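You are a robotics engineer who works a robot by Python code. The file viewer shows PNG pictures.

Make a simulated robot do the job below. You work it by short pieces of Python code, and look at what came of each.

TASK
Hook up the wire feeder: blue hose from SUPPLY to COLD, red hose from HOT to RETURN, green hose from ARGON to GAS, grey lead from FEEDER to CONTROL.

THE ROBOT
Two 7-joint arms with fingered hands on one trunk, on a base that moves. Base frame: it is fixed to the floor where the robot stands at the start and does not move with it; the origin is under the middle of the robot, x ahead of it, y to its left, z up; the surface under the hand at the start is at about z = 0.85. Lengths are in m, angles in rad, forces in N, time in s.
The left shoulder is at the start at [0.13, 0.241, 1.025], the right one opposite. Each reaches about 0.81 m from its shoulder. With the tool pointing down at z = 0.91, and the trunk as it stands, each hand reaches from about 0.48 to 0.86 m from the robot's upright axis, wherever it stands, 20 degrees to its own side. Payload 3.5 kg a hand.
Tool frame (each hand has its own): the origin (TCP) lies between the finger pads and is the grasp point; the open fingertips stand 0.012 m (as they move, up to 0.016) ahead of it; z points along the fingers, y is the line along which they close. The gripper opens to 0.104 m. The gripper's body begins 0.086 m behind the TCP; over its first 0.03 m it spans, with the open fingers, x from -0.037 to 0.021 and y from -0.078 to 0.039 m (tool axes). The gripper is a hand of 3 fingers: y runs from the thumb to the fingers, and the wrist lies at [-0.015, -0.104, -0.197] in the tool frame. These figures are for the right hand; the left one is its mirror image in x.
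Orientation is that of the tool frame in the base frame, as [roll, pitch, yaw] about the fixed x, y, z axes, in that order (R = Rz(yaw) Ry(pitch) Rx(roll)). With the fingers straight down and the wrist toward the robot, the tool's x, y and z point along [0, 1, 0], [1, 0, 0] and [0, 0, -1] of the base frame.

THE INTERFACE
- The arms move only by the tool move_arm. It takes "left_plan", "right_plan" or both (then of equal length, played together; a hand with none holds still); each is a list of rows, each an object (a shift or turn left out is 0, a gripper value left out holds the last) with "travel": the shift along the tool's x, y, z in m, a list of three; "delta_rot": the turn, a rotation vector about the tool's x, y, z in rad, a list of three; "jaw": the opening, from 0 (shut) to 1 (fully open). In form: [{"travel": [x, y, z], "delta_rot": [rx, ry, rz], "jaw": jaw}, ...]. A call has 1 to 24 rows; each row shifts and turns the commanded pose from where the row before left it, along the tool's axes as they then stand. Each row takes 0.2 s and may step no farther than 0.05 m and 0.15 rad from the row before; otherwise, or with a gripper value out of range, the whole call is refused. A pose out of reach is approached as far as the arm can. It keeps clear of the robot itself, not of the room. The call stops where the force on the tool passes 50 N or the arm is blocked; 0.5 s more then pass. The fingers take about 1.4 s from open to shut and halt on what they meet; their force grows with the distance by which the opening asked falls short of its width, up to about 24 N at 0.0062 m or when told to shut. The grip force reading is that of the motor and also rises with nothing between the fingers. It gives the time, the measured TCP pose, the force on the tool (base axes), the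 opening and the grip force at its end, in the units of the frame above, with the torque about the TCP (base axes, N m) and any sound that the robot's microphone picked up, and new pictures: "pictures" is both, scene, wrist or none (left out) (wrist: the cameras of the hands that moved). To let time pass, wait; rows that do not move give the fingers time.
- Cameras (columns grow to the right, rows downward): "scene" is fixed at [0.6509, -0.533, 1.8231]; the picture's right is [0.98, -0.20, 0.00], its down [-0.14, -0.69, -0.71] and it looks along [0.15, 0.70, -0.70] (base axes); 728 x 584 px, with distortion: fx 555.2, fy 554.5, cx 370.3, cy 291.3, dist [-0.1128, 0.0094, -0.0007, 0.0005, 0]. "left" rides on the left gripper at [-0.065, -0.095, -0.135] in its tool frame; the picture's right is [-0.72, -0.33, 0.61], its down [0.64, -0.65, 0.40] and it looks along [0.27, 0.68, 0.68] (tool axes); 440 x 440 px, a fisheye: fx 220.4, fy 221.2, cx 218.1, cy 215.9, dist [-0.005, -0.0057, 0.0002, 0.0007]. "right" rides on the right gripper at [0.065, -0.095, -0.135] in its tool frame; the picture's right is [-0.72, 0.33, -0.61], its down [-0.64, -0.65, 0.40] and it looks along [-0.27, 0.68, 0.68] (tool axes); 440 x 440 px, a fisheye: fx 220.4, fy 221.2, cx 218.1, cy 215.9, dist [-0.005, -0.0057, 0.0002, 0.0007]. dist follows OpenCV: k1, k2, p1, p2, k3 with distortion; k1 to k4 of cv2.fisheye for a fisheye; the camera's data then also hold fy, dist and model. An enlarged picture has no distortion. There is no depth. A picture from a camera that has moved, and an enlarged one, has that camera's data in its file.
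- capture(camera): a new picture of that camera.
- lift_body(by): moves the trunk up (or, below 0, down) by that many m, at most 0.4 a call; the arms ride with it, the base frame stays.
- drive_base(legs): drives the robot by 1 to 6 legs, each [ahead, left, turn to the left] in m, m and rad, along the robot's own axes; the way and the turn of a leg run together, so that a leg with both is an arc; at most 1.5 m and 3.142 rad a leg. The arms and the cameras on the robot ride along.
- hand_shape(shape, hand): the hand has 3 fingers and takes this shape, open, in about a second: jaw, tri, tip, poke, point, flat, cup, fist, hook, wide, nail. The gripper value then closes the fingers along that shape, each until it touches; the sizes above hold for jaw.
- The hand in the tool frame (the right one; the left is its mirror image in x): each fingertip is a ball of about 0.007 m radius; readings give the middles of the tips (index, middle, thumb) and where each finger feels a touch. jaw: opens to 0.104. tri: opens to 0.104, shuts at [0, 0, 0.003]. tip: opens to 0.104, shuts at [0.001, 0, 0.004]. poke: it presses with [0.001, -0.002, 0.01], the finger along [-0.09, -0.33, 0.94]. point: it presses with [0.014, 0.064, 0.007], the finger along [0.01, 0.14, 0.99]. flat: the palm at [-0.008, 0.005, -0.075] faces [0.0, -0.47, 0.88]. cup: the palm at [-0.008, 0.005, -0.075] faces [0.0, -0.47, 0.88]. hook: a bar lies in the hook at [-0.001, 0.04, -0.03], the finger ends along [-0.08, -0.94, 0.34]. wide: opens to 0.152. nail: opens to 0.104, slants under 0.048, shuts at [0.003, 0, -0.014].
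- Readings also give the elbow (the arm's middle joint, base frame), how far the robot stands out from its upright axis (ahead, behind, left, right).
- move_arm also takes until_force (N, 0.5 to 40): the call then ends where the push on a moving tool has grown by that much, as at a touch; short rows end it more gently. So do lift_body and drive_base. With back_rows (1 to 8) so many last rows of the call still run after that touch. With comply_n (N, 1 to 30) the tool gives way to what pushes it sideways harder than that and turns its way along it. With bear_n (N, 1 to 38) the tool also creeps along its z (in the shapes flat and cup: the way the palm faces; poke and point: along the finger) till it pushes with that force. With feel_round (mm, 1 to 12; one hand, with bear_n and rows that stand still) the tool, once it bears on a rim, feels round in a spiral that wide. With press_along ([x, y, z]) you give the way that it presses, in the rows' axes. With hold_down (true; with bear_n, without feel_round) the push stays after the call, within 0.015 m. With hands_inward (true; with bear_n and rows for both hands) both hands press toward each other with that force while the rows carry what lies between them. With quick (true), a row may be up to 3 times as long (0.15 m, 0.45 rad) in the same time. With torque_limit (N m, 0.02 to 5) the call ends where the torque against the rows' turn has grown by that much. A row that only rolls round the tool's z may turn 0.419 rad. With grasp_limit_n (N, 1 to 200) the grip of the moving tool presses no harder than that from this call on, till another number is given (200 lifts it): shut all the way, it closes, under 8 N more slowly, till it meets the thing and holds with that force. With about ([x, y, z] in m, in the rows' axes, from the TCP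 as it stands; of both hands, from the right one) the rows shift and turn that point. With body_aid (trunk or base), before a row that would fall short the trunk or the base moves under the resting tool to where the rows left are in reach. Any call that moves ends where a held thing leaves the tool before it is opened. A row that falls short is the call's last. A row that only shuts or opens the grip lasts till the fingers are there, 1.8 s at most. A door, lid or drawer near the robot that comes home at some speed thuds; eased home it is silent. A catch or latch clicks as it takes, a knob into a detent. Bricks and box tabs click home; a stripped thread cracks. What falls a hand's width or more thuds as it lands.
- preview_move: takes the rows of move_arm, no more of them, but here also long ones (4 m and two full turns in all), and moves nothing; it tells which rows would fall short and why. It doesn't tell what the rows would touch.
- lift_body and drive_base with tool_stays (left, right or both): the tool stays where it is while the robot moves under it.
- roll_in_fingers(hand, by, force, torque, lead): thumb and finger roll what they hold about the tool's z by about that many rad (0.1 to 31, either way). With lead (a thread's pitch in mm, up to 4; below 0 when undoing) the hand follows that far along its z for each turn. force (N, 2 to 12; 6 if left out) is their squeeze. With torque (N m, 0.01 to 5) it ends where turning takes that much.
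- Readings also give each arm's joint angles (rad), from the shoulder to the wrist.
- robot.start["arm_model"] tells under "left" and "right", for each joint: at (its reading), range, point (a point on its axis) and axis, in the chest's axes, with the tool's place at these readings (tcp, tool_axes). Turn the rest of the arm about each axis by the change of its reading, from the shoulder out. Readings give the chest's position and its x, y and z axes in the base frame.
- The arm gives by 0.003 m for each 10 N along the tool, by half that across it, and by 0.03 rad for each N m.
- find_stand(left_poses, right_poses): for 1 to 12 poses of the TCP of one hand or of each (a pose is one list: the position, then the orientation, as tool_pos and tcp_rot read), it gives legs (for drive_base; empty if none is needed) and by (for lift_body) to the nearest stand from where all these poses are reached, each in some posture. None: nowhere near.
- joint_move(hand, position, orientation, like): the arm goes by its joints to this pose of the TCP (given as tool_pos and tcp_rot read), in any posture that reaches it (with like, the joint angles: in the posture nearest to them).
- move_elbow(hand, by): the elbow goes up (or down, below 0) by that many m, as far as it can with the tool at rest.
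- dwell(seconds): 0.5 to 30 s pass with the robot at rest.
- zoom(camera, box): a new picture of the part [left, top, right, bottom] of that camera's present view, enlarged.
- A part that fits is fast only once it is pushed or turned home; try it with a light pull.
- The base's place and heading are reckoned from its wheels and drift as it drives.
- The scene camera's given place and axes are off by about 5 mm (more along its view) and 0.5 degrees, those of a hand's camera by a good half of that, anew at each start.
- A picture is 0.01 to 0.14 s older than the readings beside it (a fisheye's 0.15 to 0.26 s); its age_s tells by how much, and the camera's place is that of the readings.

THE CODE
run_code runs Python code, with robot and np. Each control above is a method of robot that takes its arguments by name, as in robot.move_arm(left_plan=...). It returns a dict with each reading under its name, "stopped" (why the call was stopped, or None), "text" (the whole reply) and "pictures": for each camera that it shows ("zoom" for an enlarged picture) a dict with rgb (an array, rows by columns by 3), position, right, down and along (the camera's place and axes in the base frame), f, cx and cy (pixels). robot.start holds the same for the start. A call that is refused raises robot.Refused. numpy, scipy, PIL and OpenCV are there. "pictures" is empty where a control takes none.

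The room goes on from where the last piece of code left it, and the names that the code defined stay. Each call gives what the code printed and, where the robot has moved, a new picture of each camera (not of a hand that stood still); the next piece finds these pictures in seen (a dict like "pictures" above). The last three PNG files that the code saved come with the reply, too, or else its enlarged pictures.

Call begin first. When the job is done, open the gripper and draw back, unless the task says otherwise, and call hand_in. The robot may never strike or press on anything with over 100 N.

Request:
begin()

```text
The code runs in /workdir/runs/start0.
time: 0.0
left_tool_pos: [0.4371, 0.356, 1.0654]
left_tcp_rot: [-3.141, 0.001, 1.57]
left_contact_force: [0.8, -0.7, -0.6]
left_moment: [-0.03, -0.02, 0.01]
left_finger_gap: 0.1036
left_grip_force: 0.1
left_shape: jaw
left_fingertips: [[-0.0057, 0.0576, 0.0033], [0.0106, 0.0589, 0.0038], [-0.0009, -0.0587, 0.002]]
left_joint angles: [1.841, 1.243, -0.518, 2.103, 1.585, -2.011, 0.752]
left_elbow: [0.2427, 0.5202, 1.0452]
right_tool_pos: [0.5342, -0.0293, 1.1686]
right_tcp_rot: [-3.141, -0.001, 1.572]
right_contact_force: [0.2, -0.2, 0.3]
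right_moment: [0.01, -0.02, 0.03]
right_finger_gap: 0.1035
right_grip_force: 0.1
right_shape: jaw
right_fingertips: [[0.0061, 0.0586, 0.0026], [-0.0104, 0.0588, 0.0039], [-0.0006, -0.0592, 0.002]]
right_joint angles: [2.417, 0.138, -1.063, 1.309, 1.316, -2.011, 1.086]
right_elbow: [0.3813, -0.256, 1.1889]
trunk travel left (down, up): [-0.125, 0.629]
robot x, y, heading: [0.0023, -0.002, 0.0]
stands out: [0.611, 0.24, 0.596, 0.331]
chest position: [0.1101, 0.0, 1.0309]
chest axes: [[0.9513, 0.0, -0.3082], [0.0, 1.0, 0.0], [0.3082, 0.0, 0.9513]]
at 0 s; pictures: scene, right, left
```

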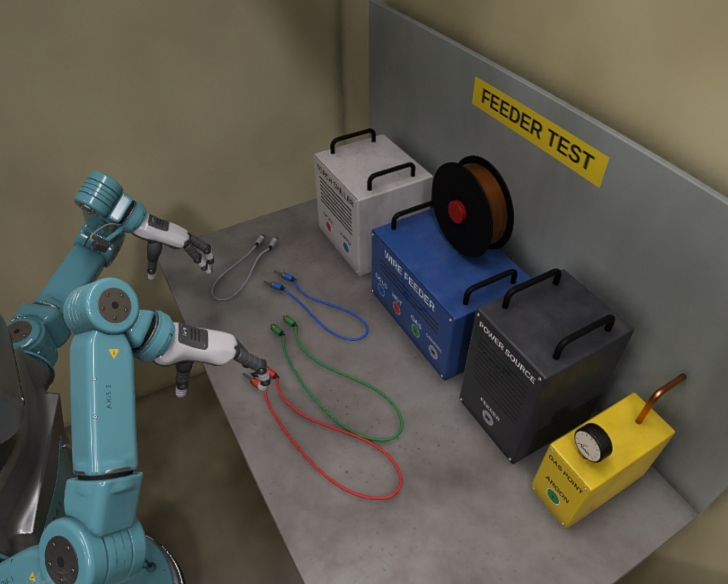

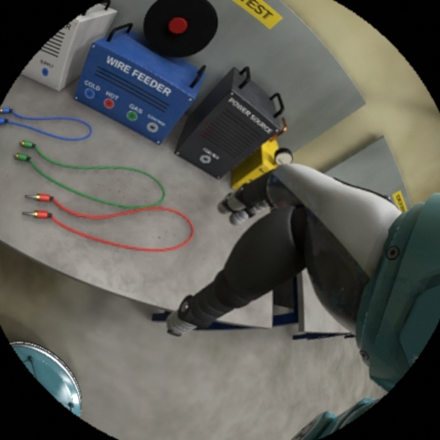

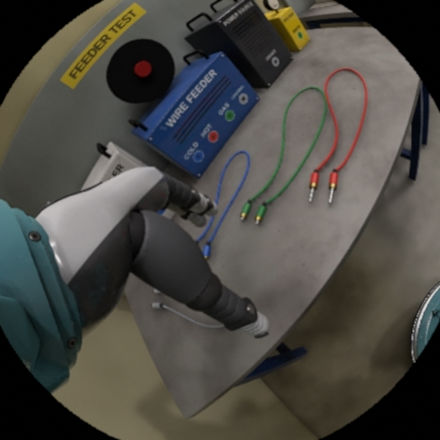

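```python
from PIL import Image
print(robot.start.keys())
for k,v in robot.start['pictures'].items():
    print(k,{a:b for a,b in v.items() if a!='rgb'})
print(robot.start['arm_model'])
z=robot.zoom(camera='scene',box=[300,150,480,330]); Image.fromarray(z['pictures']['zoom']['rgb']).save('a.png')
print({a:b for a,b in z['pictures']['zoom'].items() if a!='rgb'}, z['pictures']['zoom']['rgb'].shape)
z=robot.zoom(camera='scene',box=[195,220,375,400]); Image.fromarray(z['pictures']['zoom']['rgb']).save('b.png')
z=robot.zoom(camera='scene',box=[400,300,620,540]); Image.fromarray(z['pictures']['zoom']['rgb']).save('c.png')
```

```text
dict_keys(['stopped', 'text', 'time', 'left_tool_pos', 'left_tcp_rot', 'left_contact_force', 'left_moment', 'left_finger_gap', 'left_grip_force', 'left_shape', 'left_fingertips', 'left_joint angles', 'left_elbow', 'right_tool_pos', 'right_tcp_rot', 'right_contact_force', 'right_moment', 'right_finger_gap', 'right_grip_force', 'right_shape', 'right_fingertips', 'right_joint angles', 'right_elbow', 'trunk travel left (down, up)', 'robot x, y, heading', 'stands out', 'chest position', 'chest axes', 'pictures', 'arm_model'])
scene {'position': array([ 0.6509, -0.533 ,  1.8231]), 'right': array([ 0.9789, -0.2042,  0.    ]), 'down': array([-0.1433, -0.6871, -0.7123]), 'along': array([ 0.1454,  0.6973, -0.7019]), 'f': 555.2, 'cx': 370.3, 'cy': 291.3, 'fy': 554.5, 'dist': array([-0.1128,  0.0094, -0.0007,  0.0005,  0.    ]), 'model': 'radial', 'age_s': 0.047}
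right {'position': array([0.4408, 0.0362, 1.3034]), 'right': array([ 0.3261, -0.7196,  0.613 ]), 'down': array([-0.6533, -0.6403, -0.4042]), 'along': array([ 0.6833, -0.2686, -0.6789]), 'f': 220.4, 'cx': 218.1, 'cy': 215.9, 'fy': 221.2, 'dist': array([-0.005 , -0.0057,  0.0002,  0.0007]), 'model': 'fisheye', 'age_s': 0.242}
left {'position': array([0.3424, 0.2911, 1.1981]), 'right': array([-0.3255, -0.7194, -0.6137]), 'down': array([-0.6536,  0.6402, -0.4037]), 'along': array([ 0.6833,  0.2696, -0.6786]), 'f': 220.4, 'cx': 218.1, 'cy': 215.9, 'fy': 221.2, 'dist': array([-0.005 , -0.0057,  0.0002,  0.0007]), 'model': 'fisheye', 'age_s': 0.247}
{'left': {'at': [1.8408, 1.2432, -0.51784, 2.10347, 1.58563, -2.0101, 0.75171], 'range': [[-1.15192, 2.96706], [-0.40143, 2.56563], [-2.56563, 2.56563], [0.03491, 2.51327], [-2.86234, 2.86234], [-2.00713, 2.00713], [-3.00197, 3.00197]], 'point': [[0.02, 0.1735, 0.0], [0.02, 0.2405, 0.0], [0.0481, 0.3262, 0.0078], [0.1198, 0.5215, 0.0535], [0.1336, 0.4876, 0.1397], [0.1396, 0.3706, 0.2884], [0.1846, 0.3706, 0.2568]], 'axis': [[0.0, -1.0, 0.0], [-0.2667, 0.0, 0.9638], [-0.3101, -0.9468, -0.0858], [0.9249, -0.2795, -0.2576], [-0.032, 0.618, -0.7855], [-0.3924, -0.7306, -0.5588], [-0.8184, 0.0, 0.5747]], 'slides': [False, False, False, False, False, False, False], 'tcp': [0.2997, 0.3555, 0.1329], 'tool_axes': [[-0.0001, 1.0, -0.0002], [0.9515, 0.0001, 0.3077], [0.3077, -0.0001, -0.9515]]}, 'right': {'at': [2.41763, 0.13823, -1.06378, 1.30987, 1.31615, -2.00992, 1.08577], 'range': [[-1.15192, 2.96706], [-0.40143, 2.56563], [-2.56563, 2.56563], [0.03491, 2.51327], [-2.86234, 2.86234], [-2.00713, 2.00713], [-3.00197, 3.00197]], 'point': [[0.02, -0.1735, 0.0], [0.02, -0.2405, 0.0], [0.0794, -0.253, 0.0671], [0.2097, -0.2572, 0.2356], [0.2206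, -0.1961, 0.3057], [0.2007, -0.0444, 0.4173], [0.2457, -0.0445, 0.3857]], 'axis': [[0.0, -1.0, 0.0], [0.7492, 0.0, -0.6623], [0.656, -0.1378, 0.7421], [-0.6993, -0.481, 0.5288], [-0.1052, 0.801, 0.5894], [0.5081, -0.4662, 0.7242], [0.8185, -0.0006, -0.5746]], 'slides': [False, False, False, False, False, False, False], 'tcp': [0.3608, -0.0295, 0.2618], 'tool_axes': [[0.0004, 1.0, -0.0004], [0.9514, -0.0003, 0.3079], [0.3079, -0.0005, -0.9514]]}}
{'position': array([ 0.6509, -0.533 ,  1.8231]), 'right': array([ 0.9789, -0.2042,  0.    ]), 'down': array([-0.1433, -0.6871, -0.7123]), 'along': array([ 0.1454,  0.6973, -0.7019]), 'f': 1772.9, 'cx': 300.2, 'cy': 456.7, 'age_s': 0.047} (581, 728, 3)
at 0 s; pictures: a.png, b.png, c.png
```

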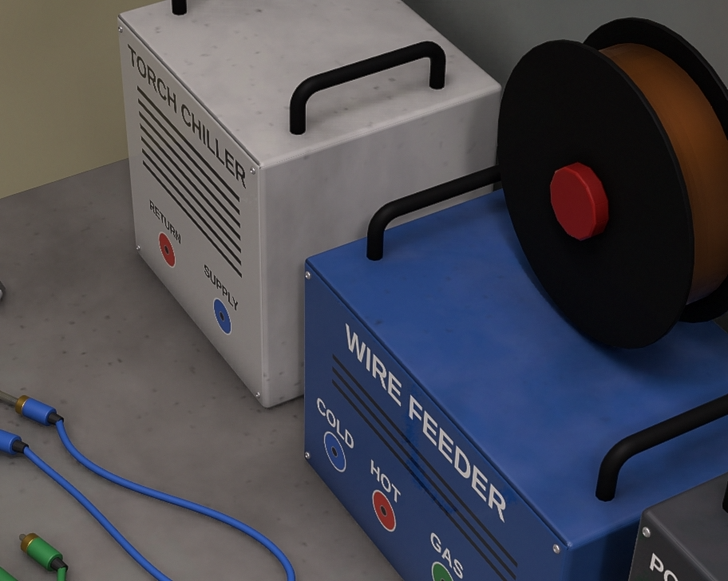

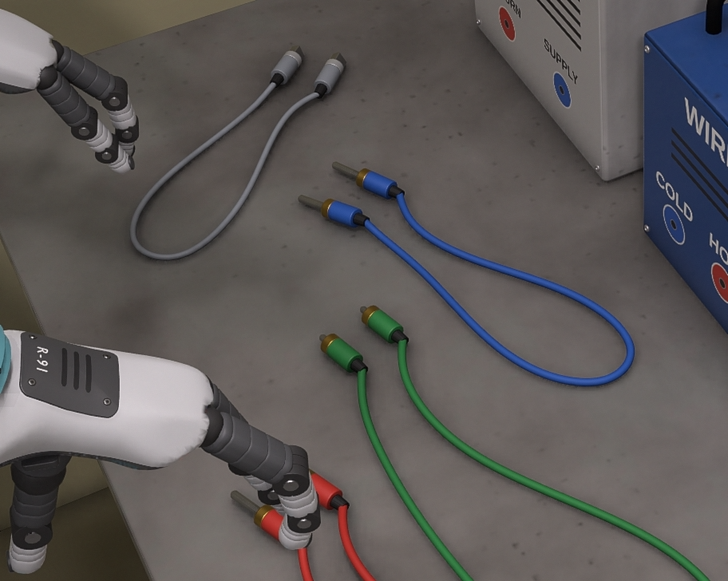

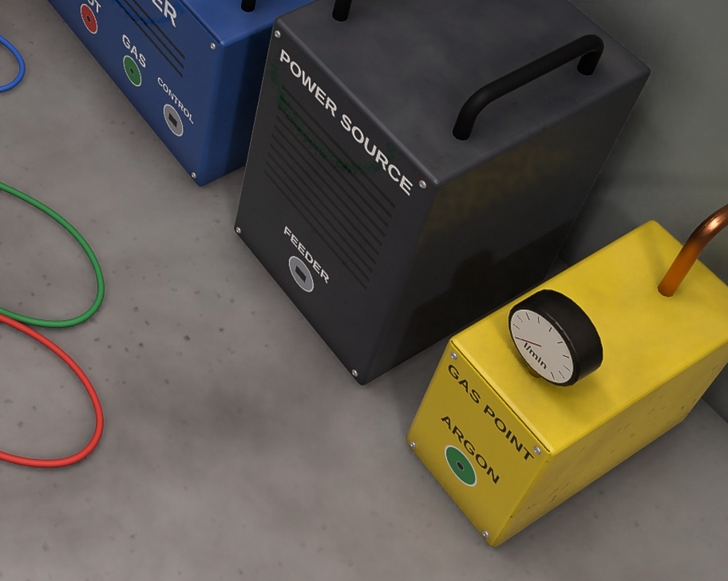

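```python
def Z(cam,box,name=None):
    z=robot.zoom(camera=cam,box=[int(round(b)) for b in box])['pictures']['zoom']
    if name: Image.fromarray(z['rgb']).save(name)
    return z
za=Z('scene',[235,220,310,300],'a.png')
zb=Z('scene',[400,310,510,440],'b.png')
zc=Z('scene',[245,300,320,400],'c.png')
for z in (za,zb,zc): print({a:b for a,b in z.items() if a!='rgb'}, z['rgb'].shape)
```

```text
{'position': array([ 0.6509, -0.533 ,  1.8231]), 'right': array([ 0.9789, -0.2042,  0.    ]), 'down': array([-0.1433, -0.6871, -0.7123]), 'along': array([ 0.1454,  0.6973, -0.7019]), 'f': 3992.4, 'cx': 1071.7, 'cy': 517.6, 'age_s': 0.047} (581, 728, 3)
{'position': array([ 0.6509, -0.533 ,  1.8231]), 'right': array([ 0.9789, -0.2042,  0.    ]), 'down': array([-0.1433, -0.6871, -0.7123]), 'along': array([ 0.1454,  0.6973, -0.7019]), 'f': 2432.9, 'cx': -12.2, 'cy': -82.2, 'age_s': 0.047} (581, 728, 3)
{'position': array([ 0.6509, -0.533 ,  1.8231]), 'right': array([ 0.9789, -0.2042,  0.    ]), 'down': array([-0.1433, -0.6871, -0.7123]), 'along': array([ 0.1454,  0.6973, -0.7019]), 'f': 3183.3, 'cx': 871.4, 'cy': -50.2, 'age_s': 0.047} (581, 728, 3)
at 0 s; pictures: a.png, b.png, c.png
```

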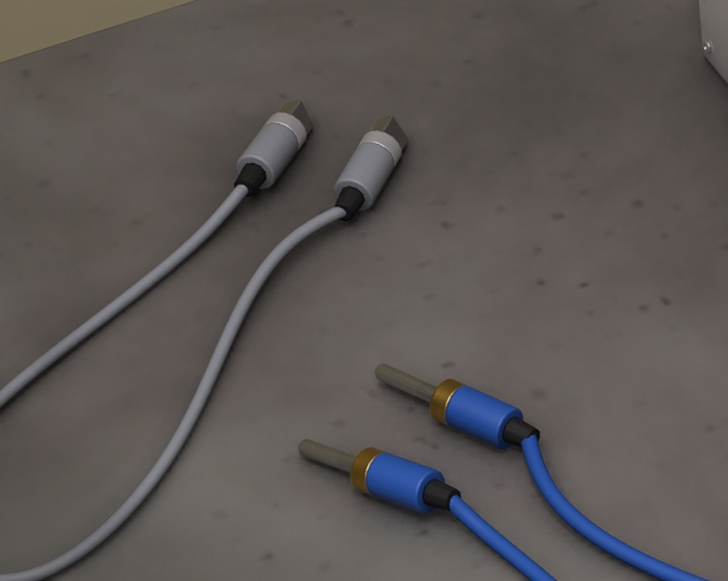

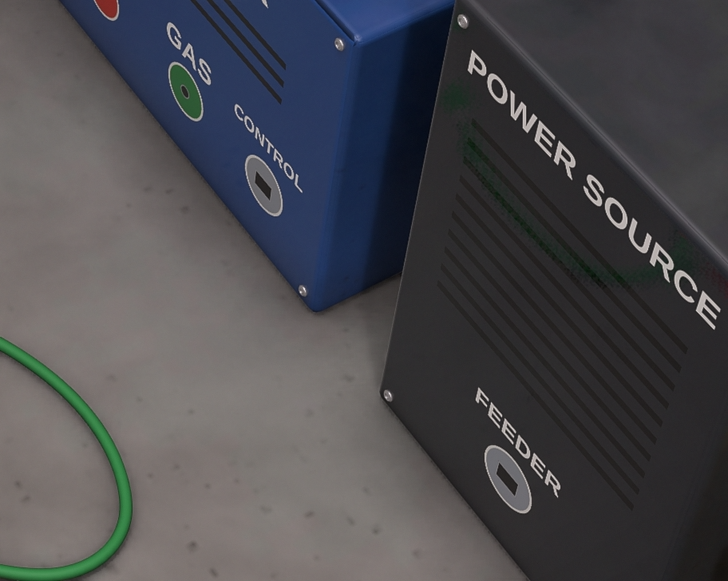

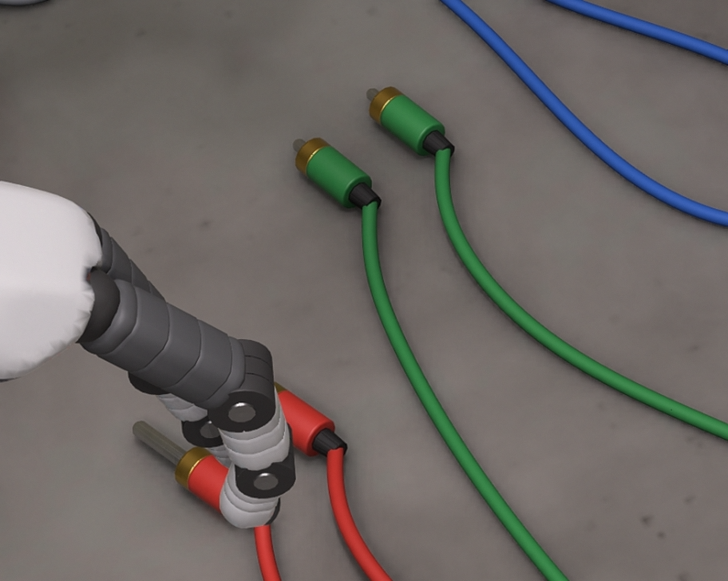

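```python
import cv2
from scipy.spatial.transform import Rotation as Rot
np.set_printoptions(precision=4,suppress=True,linewidth=160)
def camR(c): return np.stack([c['right'],c['down'],c['along']],1)
def ray(c,u,v):
    fx=c['f'];fy=c.get('fy',fx)
    K=np.array([[fx,0,c['cx']],[0,fy,c['cy']],[0,0,1.]])
    m=c.get('model')
    p=np.array([[[u,v]]],float)
    if m=='fisheye':
        x=(u-c['cx'])/fx;y=(v-c['cy'])/fy
        td=np.hypot(x,y);k=c['dist'];t=td
        for _ in range(20): t=td/(1+k[0]*t**2+k[1]*t**4+k[2]*t**6+k[3]*t**8)
        d=np.array([np.sin(t)*x/max(td,1e-9),np.sin(t)*y/max(td,1e-9),np.cos(t)])
    elif m=='radial':
        q=cv2.undistortPointsIter(p,K,np.array(c['dist']),None,None,(3,100,1e-9))[0,0]; d=np.array([q[0],q[1],1])
    else: d=np.array([(u-c['cx'])/fx,(v-c['cy'])/fy,1])
    d=camR(c)@d
    return np.array(c['position']),d/np.linalg.norm(d)
def proj(c,P):
    q=camR(c).T@(np.array(P)-c['position']);fx=c['f'];fy=c.get('fy',fx);m=c.get('model')
    if m=='fisheye':
        r=np.hypot(q[0],q[1]);t=np.arctan2(r,q[2]);k=c['dist']
        td=t*(1+k[0]*t**2+k[1]*t**4+k[2]*t**6+k[3]*t**8)
        x,y=td*q[0]/max(r,1e-9),td*q[1]/max(r,1e-9)
    else:
        x,y=q[0]/q[2],q[1]/q[2]
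        if m=='radial':
            k1,k2,p1,p2,k3=c['dist'];r2=x*x+y*y;s=1+k1*r2+k2*r2*r2+k3*r2**3
            x,y=x*s+2*p1*x*y+p2*(r2+2*x*x),y*s+p1*(r2+2*y*y)+2*p2*x*y
    return np.array([c['cx']+fx*x,c['cy']+fy*y])
def onz(c,u,v,z):
    o,d=ray(c,u,v);return o+d*(z-o[2])/d[2]
def onplane(c,u,v,p0,n):
    o,d=ray(c,u,v);n=np.array(n);return o+d*((np.array(p0)-o)@n)/(d@n)
def tri(obs):
    A=np.zeros((3,3));b=np.zeros(3);rs=[ray(*o) for o in obs]
    for o,d in rs:
        M=np.eye(3)-np.outer(d,d);A+=M;b+=M@o
    P=np.linalg.solve(A,b)
    return P,np.array([np.linalg.norm(np.cross(P-o,d)) for o,d in rs])
S0=robot.start['pictures']
s,r,l=S0['scene'],S0['right'],S0['left']
print('COLD',tri([(s,382,291),(r,89.5,93.5),(l,198,157)]))
print('HOT',tri([(s,397,308),(r,111,104),(l,213.5,136.5)]))
print('GAS',tri([(s,415,330),(r,132,115.5),(l,230,116.5)]))
print('CTRL',tri([(s,433,352),(r,152.5,127),(l,243.5,99)]))
print('FEEDER',tri([(s,488,417),(r,205,159),(l,271,54)]))
print('SUPPLY',tri([(s,346,247),(r,45,72)]))
print('ARGON',tri([(s,553,497),(l,297,34)]))
print('green1',tri([(s,289,320.5),(r,28,144),(l,246,210)]))
print('green2',tri([(s,277,329.5),(r,22,156.5),(l,261,213.5)]))
for n,p in dict(grey1=(259,240),grey2=(273,242.5),blue1=(288,276.5),blue2=(278,286),red1=(273,373),red2=(255,381),g1=(289,320.5),g2=(277,329.5)).items(): print(n,onz(s,*p,0.858))
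for n,p in dict(t1=(160,257),t2=(304,583),t3=(316,199),feeder_bl=(373,290),feeder_br=(445,380),ps_l=(461,399),ps_r=(511,463),gas_l=(532,487),gas_r=(566,529),ch_l=(319,225),ch_r=(360,276)).items(): print(n,onz(s,*p,0.85))
```

```text
COLD (array([0.8713, 0.3868, 0.8957]), array([0.0023, 0.0023, 0.0003]))
HOT (array([0.8922, 0.3166, 0.8991]), array([0.0019, 0.0033, 0.0025]))
GAS (array([0.9146, 0.2445, 0.8985]), array([0.0007, 0.0027, 0.0031]))
CTRL (array([0.9361, 0.1769, 0.8992]), array([0.0007, 0.0026, 0.0019]))
FEEDER (array([ 0.988 , -0.0062,  0.9179]), array([0.007 , 0.0127, 0.0133]))
SUPPLY (array([0.814 , 0.5562, 0.9003]), array([0.0001, 0.0001]))
ARGON (array([ 1.0545, -0.1831,  0.9041]), array([0.0064, 0.0064]))
green1 (array([0.6436, 0.3648, 0.8609]), array([0.001 , 0.0024, 0.0024]))
green2 (array([0.6124, 0.3443, 0.8592]), array([0.0006, 0.0023, 0.0029]))
grey1 [0.5922 0.6852 0.858 ]
grey2 [0.6293 0.6662 0.858 ]
blue1 [0.6562 0.5214 0.858 ]
blue2 [0.628  0.4916 0.858 ]
red1 [0.5929 0.2216 0.858 ]
red2 [0.553  0.2078 0.858 ]
g1 [0.6431 0.3688 0.858 ]
g2 [0.6127 0.3461 0.858 ]
t1 [0.3207 0.6801 0.85  ]
t2 [ 0.6026 -0.2226  0.85  ]
t3 [0.7731 0.8563 0.85  ]
feeder_bl [0.86   0.4369 0.85  ]
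feeder_br [0.9545 0.1335 0.85  ]
ps_l [0.9729 0.0791 0.85  ]
ps_r [ 1.0214 -0.0839  0.85  ]
gas_l [ 1.042 -0.14   0.85 ]
gas_r [ 1.0707 -0.2306  0.85  ]
ch_l [0.7644 0.7274 0.85  ]
ch_r [0.838 0.494 0.85 ]
at 0 s; pictures: none, as the robot has not moved
```

```python
H=np.radians(17.3); A=np.array([np.cos(H),np.sin(H),0]); B=np.array([-np.sin(H),np.cos(H),0]); UP=np.array([0,0,1.])
def ab(P): return np.array([P@A,P@B,P[2]])
def xyz(a,b,z): return a*A+b*B+z*UP
pts={'b1 tip':(377,370),'b1 face':(440,399),'b1 back':(512,429),'b1 rel':(535,438),'b2 tip':(301,446),'b2 face':(361,468),'b2 back':(433,491),'b2 rel':(456,498),
'g1 tip':(301,110),'g1 face':(290,127),'g1 back':(255,171),'g2 tip':(396,126),'g2 face':(385,146),'g2 back':(354,195)}
P={k:onz(za,*v,0.859) for k,v in pts.items()}
for k in P: print(k,P[k],ab(P[k]))
for n in ('b1','b2','g1','g2'):
    d=P[n+' face']-P[n+' back']; print(n,np.linalg.norm(d),np.linalg.norm(P[n+' tip']-P[n+' face']),np.degrees(np.arctan2(d[1],d[0])))
def Rgrasp(head,tilt,hand='left',roll=0):
    # plug heading (rad), tilt of fingers toward the plug tip; roll about the plug axis
    p=np.array([np.cos(head),np.sin(head),0])
    z=np.sin(tilt)*p-np.cos(tilt)*UP
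    x=np.cos(tilt)*p+np.sin(tilt)*UP
    if hand=='right': x=-x
    R=np.stack([x,np.cross(z,x),z],1)
    return Rot.from_rotvec(p*roll).as_matrix()@R
def pose6(p,R): return [float(v) for v in list(p)+list(Rot.from_matrix(R).as_euler('xyz'))]
t=np.radians(20)
poses=[pose6([0.656,0.521,0.862],Rgrasp(np.radians(125),t)),pose6([0.628,0.49,0.862],Rgrasp(np.radians(130),t)),pose6(np.array([0.814,0.556,0.90])-0.02*A,Rgrasp(H,t)),pose6(np.array([0.871,0.387,0.90])-0.02*A,Rgrasp(H,t))]
print(robot.find_stand(left_poses=poses)['text'])
for n,p in dict(feeder_top=(372,231),ps_top=(478,310),ch_top=(315,153),gas_top=(550,446)).items(): print(n,ab(onplane(s,*p,0.947*A,A)))
for n,p in dict(RET=(328.5,227),SUP=(346,247),COLD=(382,291),HOT=(397,308),GAS=(415,330),CTRL=(433,352),FEED=(488,417),ARG=(553,497)).items(): print(n,ab(onplane(s,*p,0.947*A,A)))
```

```text
b1 tip [0.6229 0.5491 0.859 ] [0.758 0.339 0.859]
b1 face [0.6435 0.5292 0.859 ] [0.7718 0.3139 0.859 ]
b1 back [0.6668 0.5085 0.859 ] [0.7879 0.2872 0.859 ]
b1 rel [0.6743 0.5023 0.859 ] [0.7931 0.279  0.859 ]
b2 tip [0.5935 0.5149 0.859 ] [0.7198 0.3151 0.859 ]
b2 face [0.6132 0.4995 0.859 ] [0.734  0.2945 0.859 ]
b2 back [0.6367 0.4828 0.859 ] [0.7515 0.2716 0.859 ]
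b2 rel [0.6442 0.4777 0.859 ] [0.7571 0.2645 0.859 ]
g1 tip [0.6066 0.7034 0.859 ] [0.7883 0.4912 0.859 ]
g1 face [0.6017 0.6938 0.859 ] [0.7808 0.4835 0.859 ]
g1 back [0.587  0.6701 0.859 ] [0.7597 0.4652 0.859 ]
g2 tip [0.6414 0.6862 0.859 ] [0.8164 0.4644 0.859 ]
g2 face [0.6363 0.675  0.859 ] [0.8082 0.4552 0.859 ]
g2 back [0.6225 0.6483 0.859 ] [0.7871 0.4339 0.859 ]
b1 0.031216746206672606 0.02862312361146489 138.42199570828762
b2 0.028791747697693413 0.02504203761276662 144.68460653129566
g1 0.02793790333775734 0.01068905930033313 58.248382274616475
g2 0.030000440796108165 0.012328575773778688 62.600084116885185
legs: [[0.225, 0.075, 0.0]]
by: 0.0
feeder_top [0.947  0.1601 1.0401]
ps_top [ 0.947  -0.2163  1.127 ]
ch_top [0.947  0.4586 1.0877]
gas_top [ 0.947  -0.4442  1.0085]
RET [0.947  0.4029 0.8862]
SUP [0.947  0.2982 0.8917]
COLD [0.947  0.1104 0.8922]
HOT [0.947  0.0412 0.8967]
GAS [ 0.947  -0.0364  0.8968]
CTRL [ 0.947  -0.1086  0.8969]
FEED [ 0.947  -0.3009  0.9031]
ARG [ 0.947  -0.4912  0.9018]
at 0 s; pictures: scene
```

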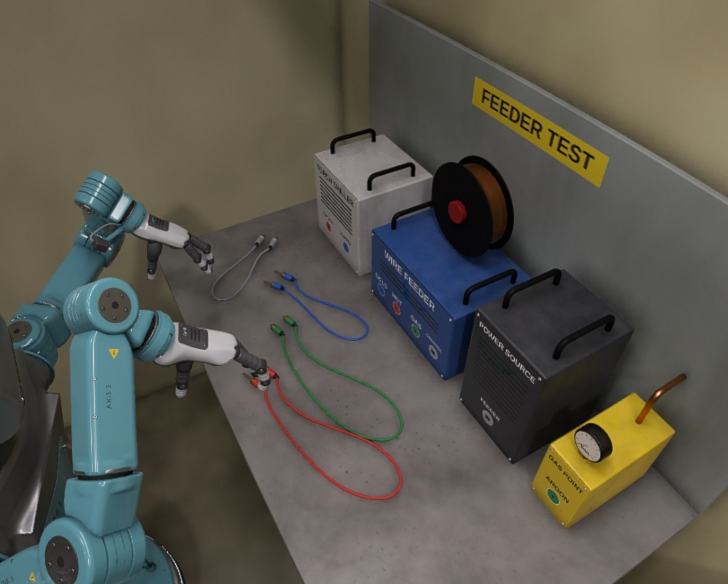

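```python
AM=robot.start['arm_model']
def fk(hand,q,full=False):
    m=AM[hand];R=np.eye(3);p=np.zeros(3);pts=[];axs=[]
    for i in range(7):
        ax=np.array(m['axis'][i]);ax=ax/np.linalg.norm(ax);pt=np.array(m['point'][i])
        pts.append(R@pt+p);axs.append(R@ax)
        Ri=Rot.from_rotvec(ax*(q[i]-m['at'][i])).as_matrix()
        p=p+R@(pt-Ri@pt);R=R@Ri
    T=R@np.array(m['tcp'])+p;RT=R@np.array(m['tool_axes']).T
    return (T,RT,np.array(pts),np.array(axs)) if full else (T,RT)
last=robot.start
def show(o,hands=('left',)):
    global last
    if 'left_tool_pos' in o: last=o
    print('t',o.get('time'),'stopped:',o.get('stopped'))
    for h in hands:
        if h+'_tool_pos' in o:
            print(h,'pos',np.array(o[h+'_tool_pos']),'ab',ab(np.array(o[h+'_tool_pos'])),'rot',o[h+'_tcp_rot'],'F',o[h+'_contact_force'],'M',o[h+'_moment'],'gap',o[h+'_finger_gap'],'grip',o[h+'_grip_force'],'q',o[h+'_joint angles'])
    return o
for by in (0.1,0.1):
    o=robot.lift_body(by=by); print(o['text']); last=o
```

```text
time: 1.9
left_tool_pos: [0.4367, 0.3563, 1.164]
left_tcp_rot: [-3.136, 0.0, 1.57]
left_contact_force: [-0.3, 0.9, -0.5]
left_moment: [0.01, 0.02, 0.01]
left_finger_gap: 0.1036
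left_grip_force: 0.1
left_shape: jaw
left_fingertips: [[-0.0057, 0.0576, 0.0033], [0.0106, 0.0589, 0.0038], [-0.0009, -0.0587, 0.002]]
left_joint angles: [1.682, 1.14, -0.531, 2.0, 1.449, -2.011, 0.682]
left_elbow: [0.2277, 0.5127, 1.1377]
right_tool_pos: [0.536, -0.0295, 1.2681]
right_tcp_rot: [-3.137, 0.001, 1.57]
right_contact_force: [-0.3, 0.4, -0.2]
right_moment: [0.03, 0.01, 0.01]
right_finger_gap: 0.1035
right_grip_force: 0.1
right_shape: jaw
right_fingertips: [[0.0061, 0.0586, 0.0026], [-0.0104, 0.0588, 0.0039], [-0.0006, -0.0592, 0.002]]
right_joint angles: [2.217, 0.058, -0.963, 1.143, 1.112, -2.009, 0.923]
right_elbow: [0.3542, -0.2347, 1.2759]
trunk travel left (down, up): [-0.225, 0.529]
robot x, y, heading: [0.0024, -0.002, 0.0]
stands out: [0.612, 0.24, 0.584, 0.31]
chest position: [0.0702, -0.0008, 1.1318]
chest axes: [[0.9809, 0.0, -0.1945], [0.0, 1.0, 0.0], [0.1945, 0.0, 0.9809]]
time: 3.7
left_tool_pos: [0.4375, 0.3559, 1.2637]
left_tcp_rot: [3.137, 0.002, 1.572]
left_contact_force: [0.0, -0.4, 0.7]
left_moment: [-0.01, -0.03, -0.01]
left_finger_gap: 0.1036
left_grip_force: 0.2
left_shape: jaw
left_fingertips: [[-0.0057, 0.0576, 0.0033], [0.0106, 0.0589, 0.0038], [-0.0009, -0.0587, 0.002]]
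left_joint angles: [1.6, 1.059, -0.548, 1.904, 1.351, -2.005, 0.621]
left_elbow: [0.2184, 0.4966, 1.2357]
right_tool_pos: [0.5366, -0.0297, 1.3679]
right_tcp_rot: [3.139, 0.003, 1.572]
right_contact_force: [-1.1, -0.4, 0.3]
right_moment: [-0.02, 0.0, 0.0]
right_finger_gap: 0.1035
right_grip_force: 0.1
right_shape: jaw
right_fingertips: [[0.0061, 0.0586, 0.0026], [-0.0104, 0.0588, 0.0039], [-0.0006, -0.0592, 0.002]]
right_joint angles: [2.086, -0.042, -0.815, 0.972, 0.878, -2.005, 0.757]
right_elbow: [0.3289, -0.2092, 1.3598]
trunk travel left (down, up): [-0.325, 0.429]
robot x, y, heading: [0.0024, -0.002, 0.0]
stands out: [0.612, 0.24, 0.573, 0.303]
chest position: [0.0391, -0.0004, 1.227]
chest axes: [[0.9938, 0.0, -0.1109], [0.0, 1.0, 0.0], [0.1109, 0.0, 0.9938]]
at 4 s; pictures: scene, right, left
```

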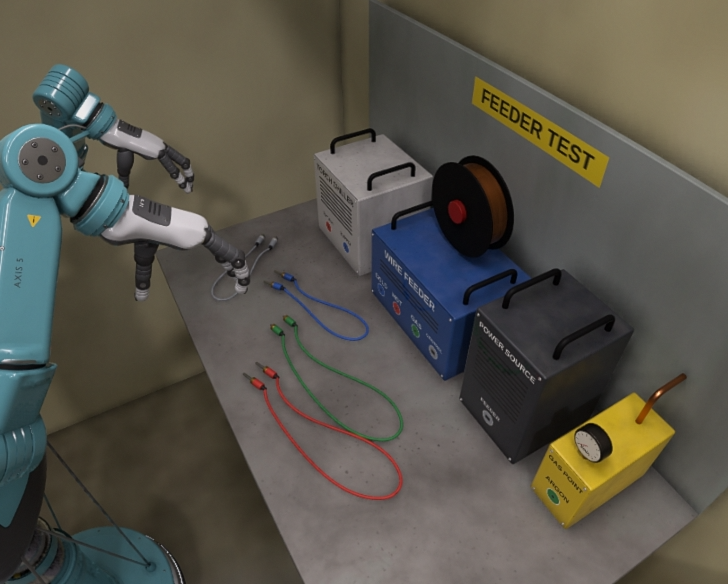

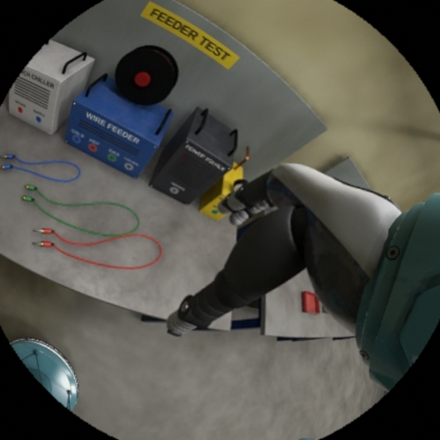

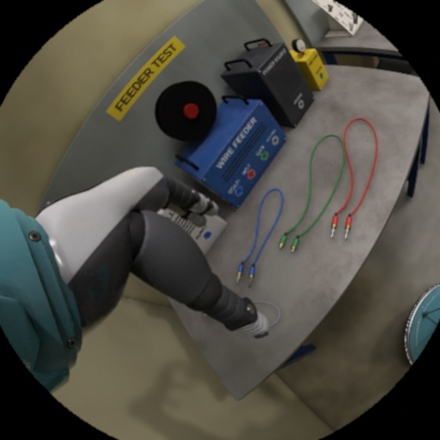

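```python
from scipy.optimize import least_squares
def chest(base,lift):
    x=np.interp(lift,[0,.1,.2,.3],[.108,.068,.037,.015]);z=np.interp(lift,[0,.1,.2,.3],[1.031,1.132,1.227,1.325]);pt=np.radians(np.interp(lift,[0,.1,.2,.3],[17.95,11.2,6.37,2.7]))
    Rz=Rot.from_euler('z',base[2]).as_matrix()
    return np.array([base[0],base[1],0])+Rz@np.array([x,0,z]), Rz@Rot.from_euler('y',pt).as_matrix()
def rodr(ax,t):
    K=np.array([[0,-ax[2],ax[1]],[ax[2],0,-ax[0]],[-ax[1],ax[0],0]]);return np.eye(3)+np.sin(t)*K+(1-np.cos(t))*K@K
_M={h:dict(ax=np.array(AM[h]['axis'])/np.linalg.norm(AM[h]['axis'],axis=1)[:,None],pt=np.array(AM[h]['point']),at=np.array(AM[h]['at']),rg=np.array(AM[h]['range'])) for h in AM}
def fk(hand,q,full=False):
    m=_M[hand];R=np.eye(3);p=np.zeros(3);pts=[];axs=[]
    for i in range(7):
        ax=m['ax'][i];pt=m['pt'][i]
        pts.append(R@pt+p);axs.append(R@ax)
        Ri=rodr(ax,q[i]-m['at'][i])
        p=p+R@(pt-Ri@pt);R=R@Ri
    T=R@np.array(AM[hand]['tcp'])+p;RT=R@np.array(AM[hand]['tool_axes']).T
    return (T,RT,np.array(pts),np.array(axs)) if full else (T,RT)
def ik(hand,p,R,ch,q0,it=60):
    pc=ch[1].T@(p-ch[0]);Rc=ch[1].T@R;q=np.array(q0,float);rg=_M[hand]['rg'];mid=rg.mean(1);hw=(rg[:,1]-rg[:,0])/2
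    for k in range(it):
        T,RT,pts,axs=fk(hand,q,True)
        e=np.r_[pc-T,0.3*Rot.from_matrix(Rc@RT.T).as_rotvec()]
        J=np.r_[np.cross(axs,T-pts).T,0.3*axs.T]
        Ji=J.T@np.linalg.inv(J@J.T+1e-4*np.eye(6))
        g=-((q-mid)/hw)**5*0.3 if k<it-10 else np.zeros(7)
        dq=Ji@e+(np.eye(7)-Ji@J)@g
        dq*=min(1,0.4/np.abs(dq).max())
        q=np.clip(q+dq,rg[:,0],rg[:,1])
    T,RT,pts,axs=fk(hand,q,True)
    err=np.linalg.norm(np.r_[pc-T,0.3*Rot.from_matrix(Rc@RT.T).as_rotvec()])
    return q,err,np.min(np.r_[q-rg[:,0],rg[:,1]-q]),pts@ch[1].T+ch[0]
q0=np.array(last['left_joint angles'])
tg=[(np.array([0.656,0.519,0.862]),Rgrasp(np.radians(138),t)),(np.array([0.626,0.49,0.862]),Rgrasp(np.radians(145),t)),(xyz(.925,.29,.9),Rgrasp(H,t)),(xyz(.925,.11,.9),Rgrasp(H,t))]
for lift in (0.1,0.2):
  for a in (0.2,0.25):
    for b,hd in ((0,17),(0.1,17),(0,0),(0.1,0),(0.15,-15),(0.25,-15),(0.2,-30),(0.3,-30)):
        bp=xyz(a,b,0);ch=chest([bp[0],bp[1],np.radians(hd)],lift)
        out=[]
        for p,R in tg:
            q,e,m,pts=ik('left',p,R,ch,q0); out.append('%.3f/%.2f/el%.2f z%.2f'%(e,m,q[3],pts[3][2]))
        print(lift,a,b,hd,out)
```

```text
0.1 0.2 0 17 ['0.000/0.35/el1.64 z1.11', '0.000/0.28/el1.75 z1.13', '0.028/0.49/el0.52 z1.08', '0.001/0.16/el0.20 z1.11']
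0.1 0.2 0.1 17 ['0.000/0.33/el1.54 z1.13', '0.000/0.29/el1.61 z1.15', '0.003/0.11/el0.15 z1.11', '0.022/0.36/el0.43 z1.08']
0.1 0.2 0 0 ['0.000/0.26/el1.96 z1.10', '0.000/0.16/el2.06 z1.11', '0.000/0.60/el0.85 z1.06', '0.000/0.80/el1.15 z1.04']
0.1 0.2 0.1 0 ['0.000/0.22/el1.90 z1.13', '0.000/0.18/el1.97 z1.15', '0.000/0.73/el1.09 z1.05', '0.000/0.86/el1.09 z1.04']
0.1 0.2 0.15 -15 ['0.000/0.11/el2.09 z1.12', '0.000/0.06/el2.15 z1.13', '0.000/0.88/el1.41 z1.06', '0.000/0.91/el1.41 z1.04']
0.1 0.2 0.25 -15 ['0.000/0.16/el1.90 z1.15', '0.000/0.16/el1.93 z1.16', '0.000/0.90/el1.46 z1.04', '0.000/0.92/el1.22 z1.04']
0.1 0.2 0.2 -30 ['0.000/0.05/el2.23 z1.11', '0.016/0.00/el2.28 z1.11', '0.000/0.77/el1.59 z1.14', '0.000/0.91/el1.60 z1.07']
0.1 0.2 0.3 -30 ['0.000/0.06/el2.04 z1.13', '0.000/0.07/el2.06 z1.15', '0.000/0.87/el1.64 z1.13', '0.000/0.96/el1.44 z1.05']
0.1 0.25 0 17 ['0.000/0.29/el1.88 z1.12', '0.000/0.24/el1.97 z1.14', '0.000/0.62/el0.81 z1.06', '0.000/0.77/el1.02 z1.05']
0.1 0.25 0.1 17 ['0.000/0.30/el1.78 z1.15', '0.000/0.27/el1.84 z1.17', '0.000/0.74/el1.00 z1.05', '0.000/0.55/el0.89 z1.06']
0.1 0.25 0 0 ['0.000/0.19/el2.17 z1.10', '0.000/0.09/el2.26 z1.11', '0.000/0.68/el1.24 z1.05', '0.000/0.85/el1.48 z1.04']
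0.1 0.25 0.1 0 ['0.000/0.16/el2.11 z1.13', '0.000/0.14/el2.16 z1.16', '0.000/0.79/el1.42 z1.04', '0.000/0.89/el1.43 z1.03']
0.1 0.25 0.15 -15 ['0.000/0.04/el2.28 z1.12', '0.000/0.03/el2.32 z1.14', '0.000/0.83/el1.68 z1.12', '0.000/0.84/el1.68 z1.04']
0.1 0.25 0.25 -15 ['0.000/0.15/el2.08 z1.16', '0.000/0.18/el2.09 z1.18', '0.000/0.79/el1.73 z1.06', '0.000/0.93/el1.51 z1.04']
0.1 0.25 0.2 -30 ['0.009/0.00/el2.41 z1.11', '0.029/0.00/el2.45 z1.12', '0.000/0.63/el1.83 z1.14', '0.000/0.67/el1.85 z1.09']
0.1 0.25 0.3 -30 ['0.000/0.04/el2.20 z1.14', '0.000/0.08/el2.21 z1.16', '0.000/0.63/el1.89 z1.16', '0.000/0.83/el1.69 z1.05']
0.2 0.2 0 17 ['0.000/0.45/el1.33 z1.11', '0.000/0.35/el1.45 z1.13', '0.066/0.54/el0.58 z1.13', '0.060/0.45/el0.49 z1.13']
0.2 0.2 0.1 17 ['0.000/0.38/el1.21 z1.12', '0.000/0.31/el1.30 z1.14', '0.057/0.52/el0.55 z1.13', '0.079/0.36/el0.43 z1.13']
0.2 0.2 0 0 ['0.000/0.41/el1.69 z1.13', '0.000/0.29/el1.79 z1.14', '0.010/0.01/el0.05 z1.17', '0.000/0.70/el0.73 z1.11']
0.2 0.2 0.1 0 ['0.000/0.31/el1.62 z1.14', '0.000/0.25/el1.69 z1.16', '0.000/0.61/el0.65 z1.11', '0.000/0.57/el0.61 z1.12']
0.2 0.2 0.15 -15 ['0.000/0.25/el1.82 z1.15', '0.000/0.19/el1.88 z1.16', '0.000/0.94/el1.15 z1.10', '0.000/1.04/el1.10 z1.09']
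0.2 0.2 0.25 -15 ['0.000/0.25/el1.62 z1.16', '0.000/0.22/el1.64 z1.18', '0.000/1.01/el1.18 z1.10', '0.000/0.80/el0.83 z1.11']
0.2 0.2 0.2 -30 ['0.000/0.22/el1.97 z1.17', '0.000/0.15/el2.02 z1.17', '0.000/0.48/el1.40 z1.22', '0.000/1.15/el1.36 z1.11']
0.2 0.2 0.3 -30 ['0.000/0.20/el1.77 z1.17', '0.000/0.18/el1.79 z1.18', '0.000/1.09/el1.43 z1.15', '0.000/1.11/el1.15 z1.10']
0.2 0.25 0 17 ['0.000/0.37/el1.60 z1.12', '0.000/0.29/el1.70 z1.14', '0.021/0.00/el0.03 z1.17', '0.000/0.36/el0.40 z1.14']
0.2 0.25 0.1 17 ['0.000/0.32/el1.49 z1.14', '0.000/0.27/el1.56 z1.16', '0.000/0.28/el0.31 z1.14', '0.016/0.34/el0.39 z1.14']
0.2 0.25 0 0 ['0.000/0.34/el1.91 z1.14', '0.000/0.22/el2.00 z1.15', '0.000/0.74/el0.92 z1.10', '0.000/0.95/el1.18 z1.09']
0.2 0.25 0.1 0 ['0.000/0.25/el1.83 z1.15', '0.000/0.20/el1.89 z1.17', '0.000/0.87/el1.13 z1.09', '0.000/0.94/el1.11 z1.09']
0.2 0.25 0.15 -15 ['0.000/0.18/el2.01 z1.16', '0.000/0.13/el2.05 z1.17', '0.000/1.05/el1.46 z1.13', '0.000/1.09/el1.42 z1.09']
0.2 0.25 0.25 -15 ['0.000/0.20/el1.81 z1.17', '0.000/0.19/el1.82 z1.18', '0.000/1.02/el1.49 z1.10', '0.000/1.01/el1.21 z1.09']
0.2 0.25 0.2 -30 ['0.000/0.15/el2.14 z1.16', '0.000/0.09/el2.18 z1.16', '0.000/0.64/el1.66 z1.23', '0.000/0.89/el1.62 z1.13']
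0.2 0.25 0.3 -30 ['0.000/0.15/el1.94 z1.17', '0.000/0.15/el1.94 z1.18', '0.000/0.83/el1.69 z1.19', '0.000/1.08/el1.43 z1.10']
at 4 s; pictures: none, as the robot has not moved
```

```python
def cur(hand='left',o=None):
    o=o or last
    return np.array(o[hand+'_tool_pos']),Rot.from_euler('xyz',o[hand+'_tcp_rot']).as_matrix()
def rows_to(p0,R0,p1,R1,step=0.03,rstep=0.12,jaw=None,nmin=1):
    rv=Rot.from_matrix(R1@R0.T).as_rotvec()
    n=max(nmin,int(np.ceil(np.linalg.norm(p1-p0)/step)),int(np.ceil(np.linalg.norm(rv)/rstep)))
    rows=[];p,R=p0,R0
    for i in range(1,n+1):
        pn=p0+(p1-p0)*i/n;Rn=Rot.from_rotvec(rv*i/n).as_matrix()@R0
        row={'travel':[float(v) for v in R.T@(pn-p)],'delta_rot':[float(v) for v in Rot.from_matrix(R.T@Rn).as_rotvec()]}
        if jaw is not None: row['jaw']=float(jaw)
        rows.append(row);p,R=pn,Rn
    return rows
def path_rows(hand,wps,**k):
    p,R=cur(hand);rows=[]
    for w in wps:
        p1=p if w[0] is None else np.array(w[0],float);R1=R if w[1] is None else w[1]
        rows+=rows_to(p,R,p1,R1,**k);p,R=p1,R1
    return rows
def run_rows(hand,rows,quiet=False,**kw):
    global last
    for i in range(0,len(rows),24):
        o=robot.move_arm(**{hand+'_plan':rows[i:i+24]},**kw);last=o
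        extra=[ln for ln in o['text'].split('\n') if not ln.startswith(('time','left_','right_','trunk','robot x','stands','chest'))]
        if extra: print('>>',extra)
        if o['stopped']: break
    if not quiet: show(o,(hand,))
    return o
def go(wps,hand='left',step=0.03,rstep=0.12,jaw=None,nmin=1,**kw):
    return run_rows(hand,path_rows(hand,wps,step=step,rstep=rstep,jaw=jaw,nmin=nmin),**kw)
def prev(wps,hand='left'):
    rows=path_rows(hand,wps,step=0.1,rstep=0.35)
    o=robot.preview_move(**{hand+'_plan':rows});print('PREVIEW',o['text']);return o
pr,Rr=cur('right')
prev([([0.40,-0.30,1.2],None),([0.33,-0.36,1.02],None)],'right')
```

```text
PREVIEW right hand would fall short: row 6, 7 (row 6: joint 4 at its end (1 is at the shoulder); short by 0.023 m and 0.0 rad; the last pose is in reach with the trunk moved by 0.1 m; with body_aid the robot looks for a place from which the rows are in reach)
right fingertips at the last pose, as now bent (base frame): [[0.385, -0.353, 1.018], [0.386, -0.37, 1.017], [0.268, -0.359, 1.019]]
at 4 s; pictures: scene
```

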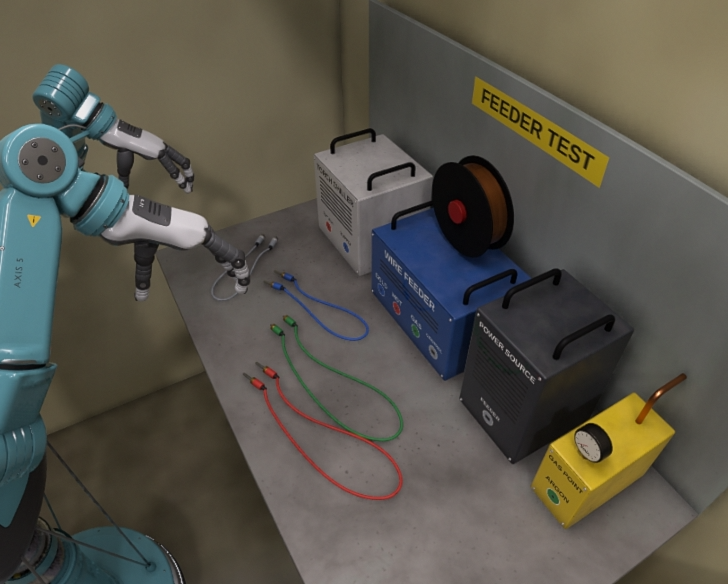

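```python
Rp=Rot.from_euler('z',-0.6).as_matrix()@Rr
w=[([0.46,-0.30,1.25],None),([0.33,-0.50,1.05],Rp)]
o=prev(w,'right')
if 'fall short' not in o['text']:
    go(w,'right',step=0.04)
    print(last['stands out'],last['right_elbow'])
```

```text
PREVIEW every row is in reach
right fingertips at the last pose, as now bent (base frame): [[0.378, -0.527, 1.047], [0.369, -0.541, 1.046], [0.278, -0.465, 1.048]]
>> ["right joints allow a turn about the tool's z of: [0.873, -3.84]"]
t 7.6 stopped: None
right pos [ 0.3255 -0.4979  1.0491] ab [ 0.1627 -0.5722  1.0491] rot [3.141, 0.004, 0.971] F [0.2, -0.3, -1.1] M [-0.02, -0.02, -0.03] gap 0.1035 grip 0.1 q [1.677, 1.99, -1.497, 2.37, 1.07, -1.274, 1.051]
[0.513, 0.24, 0.574, 0.589] [-0.0368, -0.5269, 1.2335]
at 8 s; pictures: scene, right
```

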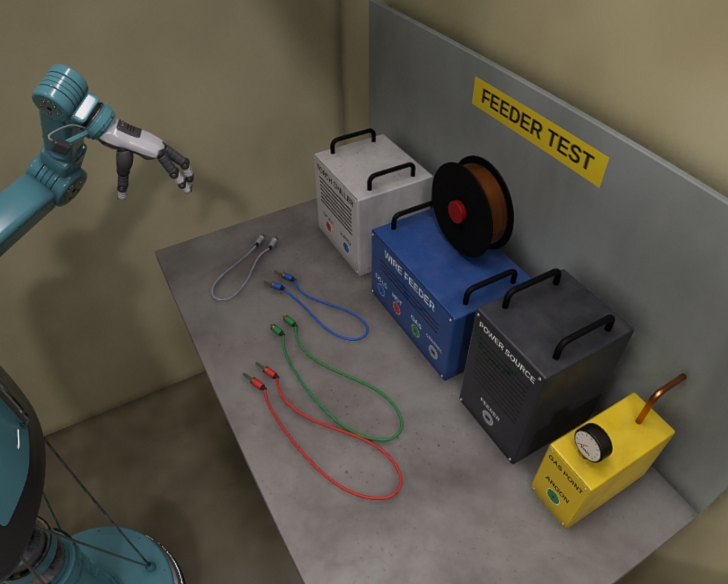

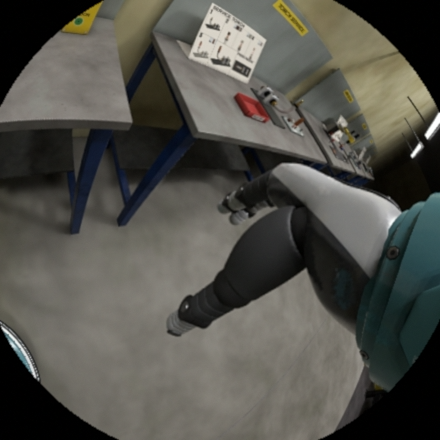

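```python
sc=seen['scene']
print('wall',ab(onz(sc,70,420,0)),ab(onz(sc,195,373,0)))
def drive_to(a,b,hd,**kw):
    global last
    x,y,h=last['robot x, y, heading'];P=xyz(a,b,0);d=P[:2]-[x,y]
    c,s_=np.cos(h),np.sin(h)
    legs=[]
    if np.linalg.norm(d)>0.003: legs.append([float(c*d[0]+s_*d[1]),float(-s_*d[0]+c*d[1]),0.])
    dh=np.radians(hd)-h
    if abs(dh)>0.005: legs.append([0.,0.,float(dh)])
    o=robot.drive_base(legs=legs,**kw);show(o);print(o['robot x, y, heading'],ab(np.array(o['robot x, y, heading'])),o['stands out'])
    return o
o=drive_to(0.2,0.2,-15)
```

```text
wall [-0.017   0.8572 -0.    ] [0.497  0.8457 0.    ]
t 10.7 stopped: None
left pos [0.6445 0.4796 1.2661] ab [0.758  0.2662 1.2661] rot [3.14, 0.001, 1.305] F [0.5, 0.5, 0.2] M [0.01, 0.0, 0.01] gap 0.1036 grip 0.1 q [1.585, 1.066, -0.548, 1.913, 1.351, -1.995, 0.623]
[0.1284, 0.2503, -0.262] [ 0.197   0.2008 -0.262 ] [0.513, 0.24, 0.573, 0.589]
at 11 s; pictures: scene, right, left
```

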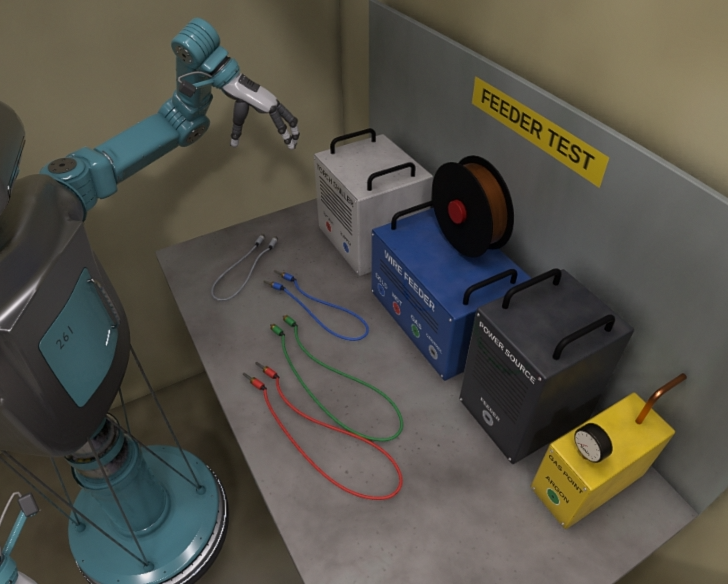

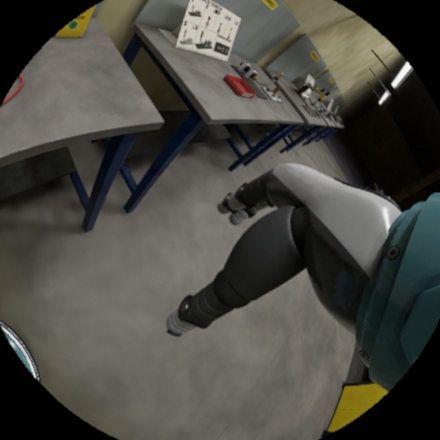

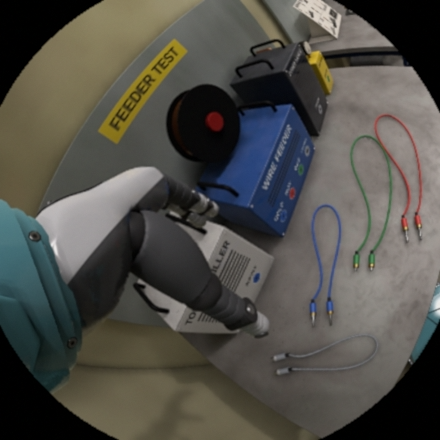

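```python
TILT=np.radians(20)
Rin=Rgrasp(H,TILT)
w=[(xyz(0.76,0.29,1.10),Rin),(xyz(0.80,0.29,0.95),Rin)]
o=prev(w)
if 'fall short' not in o['text']:
    go(w,jaw=0.4); print(last['left_elbow'],last['left_fingertips'])
    z=Z('left',[100,100,300,300],'a.png'); print({a:b for a,b in z.items() if a!='rgb'}, z['rgb'].shape)
```

```text
PREVIEW every row is in reach
left fingertips at the last pose, as now bent (base frame): [[0.69, 0.459, 0.944], [0.706, 0.463, 0.949], [0.66, 0.572, 0.947]]
>> ["left joints allow a turn about the tool's z of: [2.967, -0.175]"]
t 14.2 stopped: None
left pos [0.6775 0.5145 0.9465] ab [0.7998 0.2898 0.9465] rot [-3.141, -0.346, 0.305] F [-0.9, -0.1, -0.5] M [0.01, 0.01, 0.02] gap 0.0392 grip 0.1 q [0.707, 1.485, -0.866, 1.906, 1.602, -0.644, -0.817]
[0.3684, 0.7469, 1.2048] [[-0.0058, 0.0281, 0.0047], [0.0113, 0.0289, 0.0037], [0.0001, -0.0277, 0.0033]]
{'position': array([0.5467, 0.5735, 1.0517]), 'right': array([-0.5461,  0.171 , -0.8201]), 'down': array([ 0.5094,  0.8449, -0.1631]), 'along': array([ 0.6651, -0.5068, -0.5485]), 'f': 398.2, 'cx': 266.7, 'cy': 260.9, 'age_s': 0.255} (440, 440, 3)
at 14 s; pictures: scene, left, a.png
```

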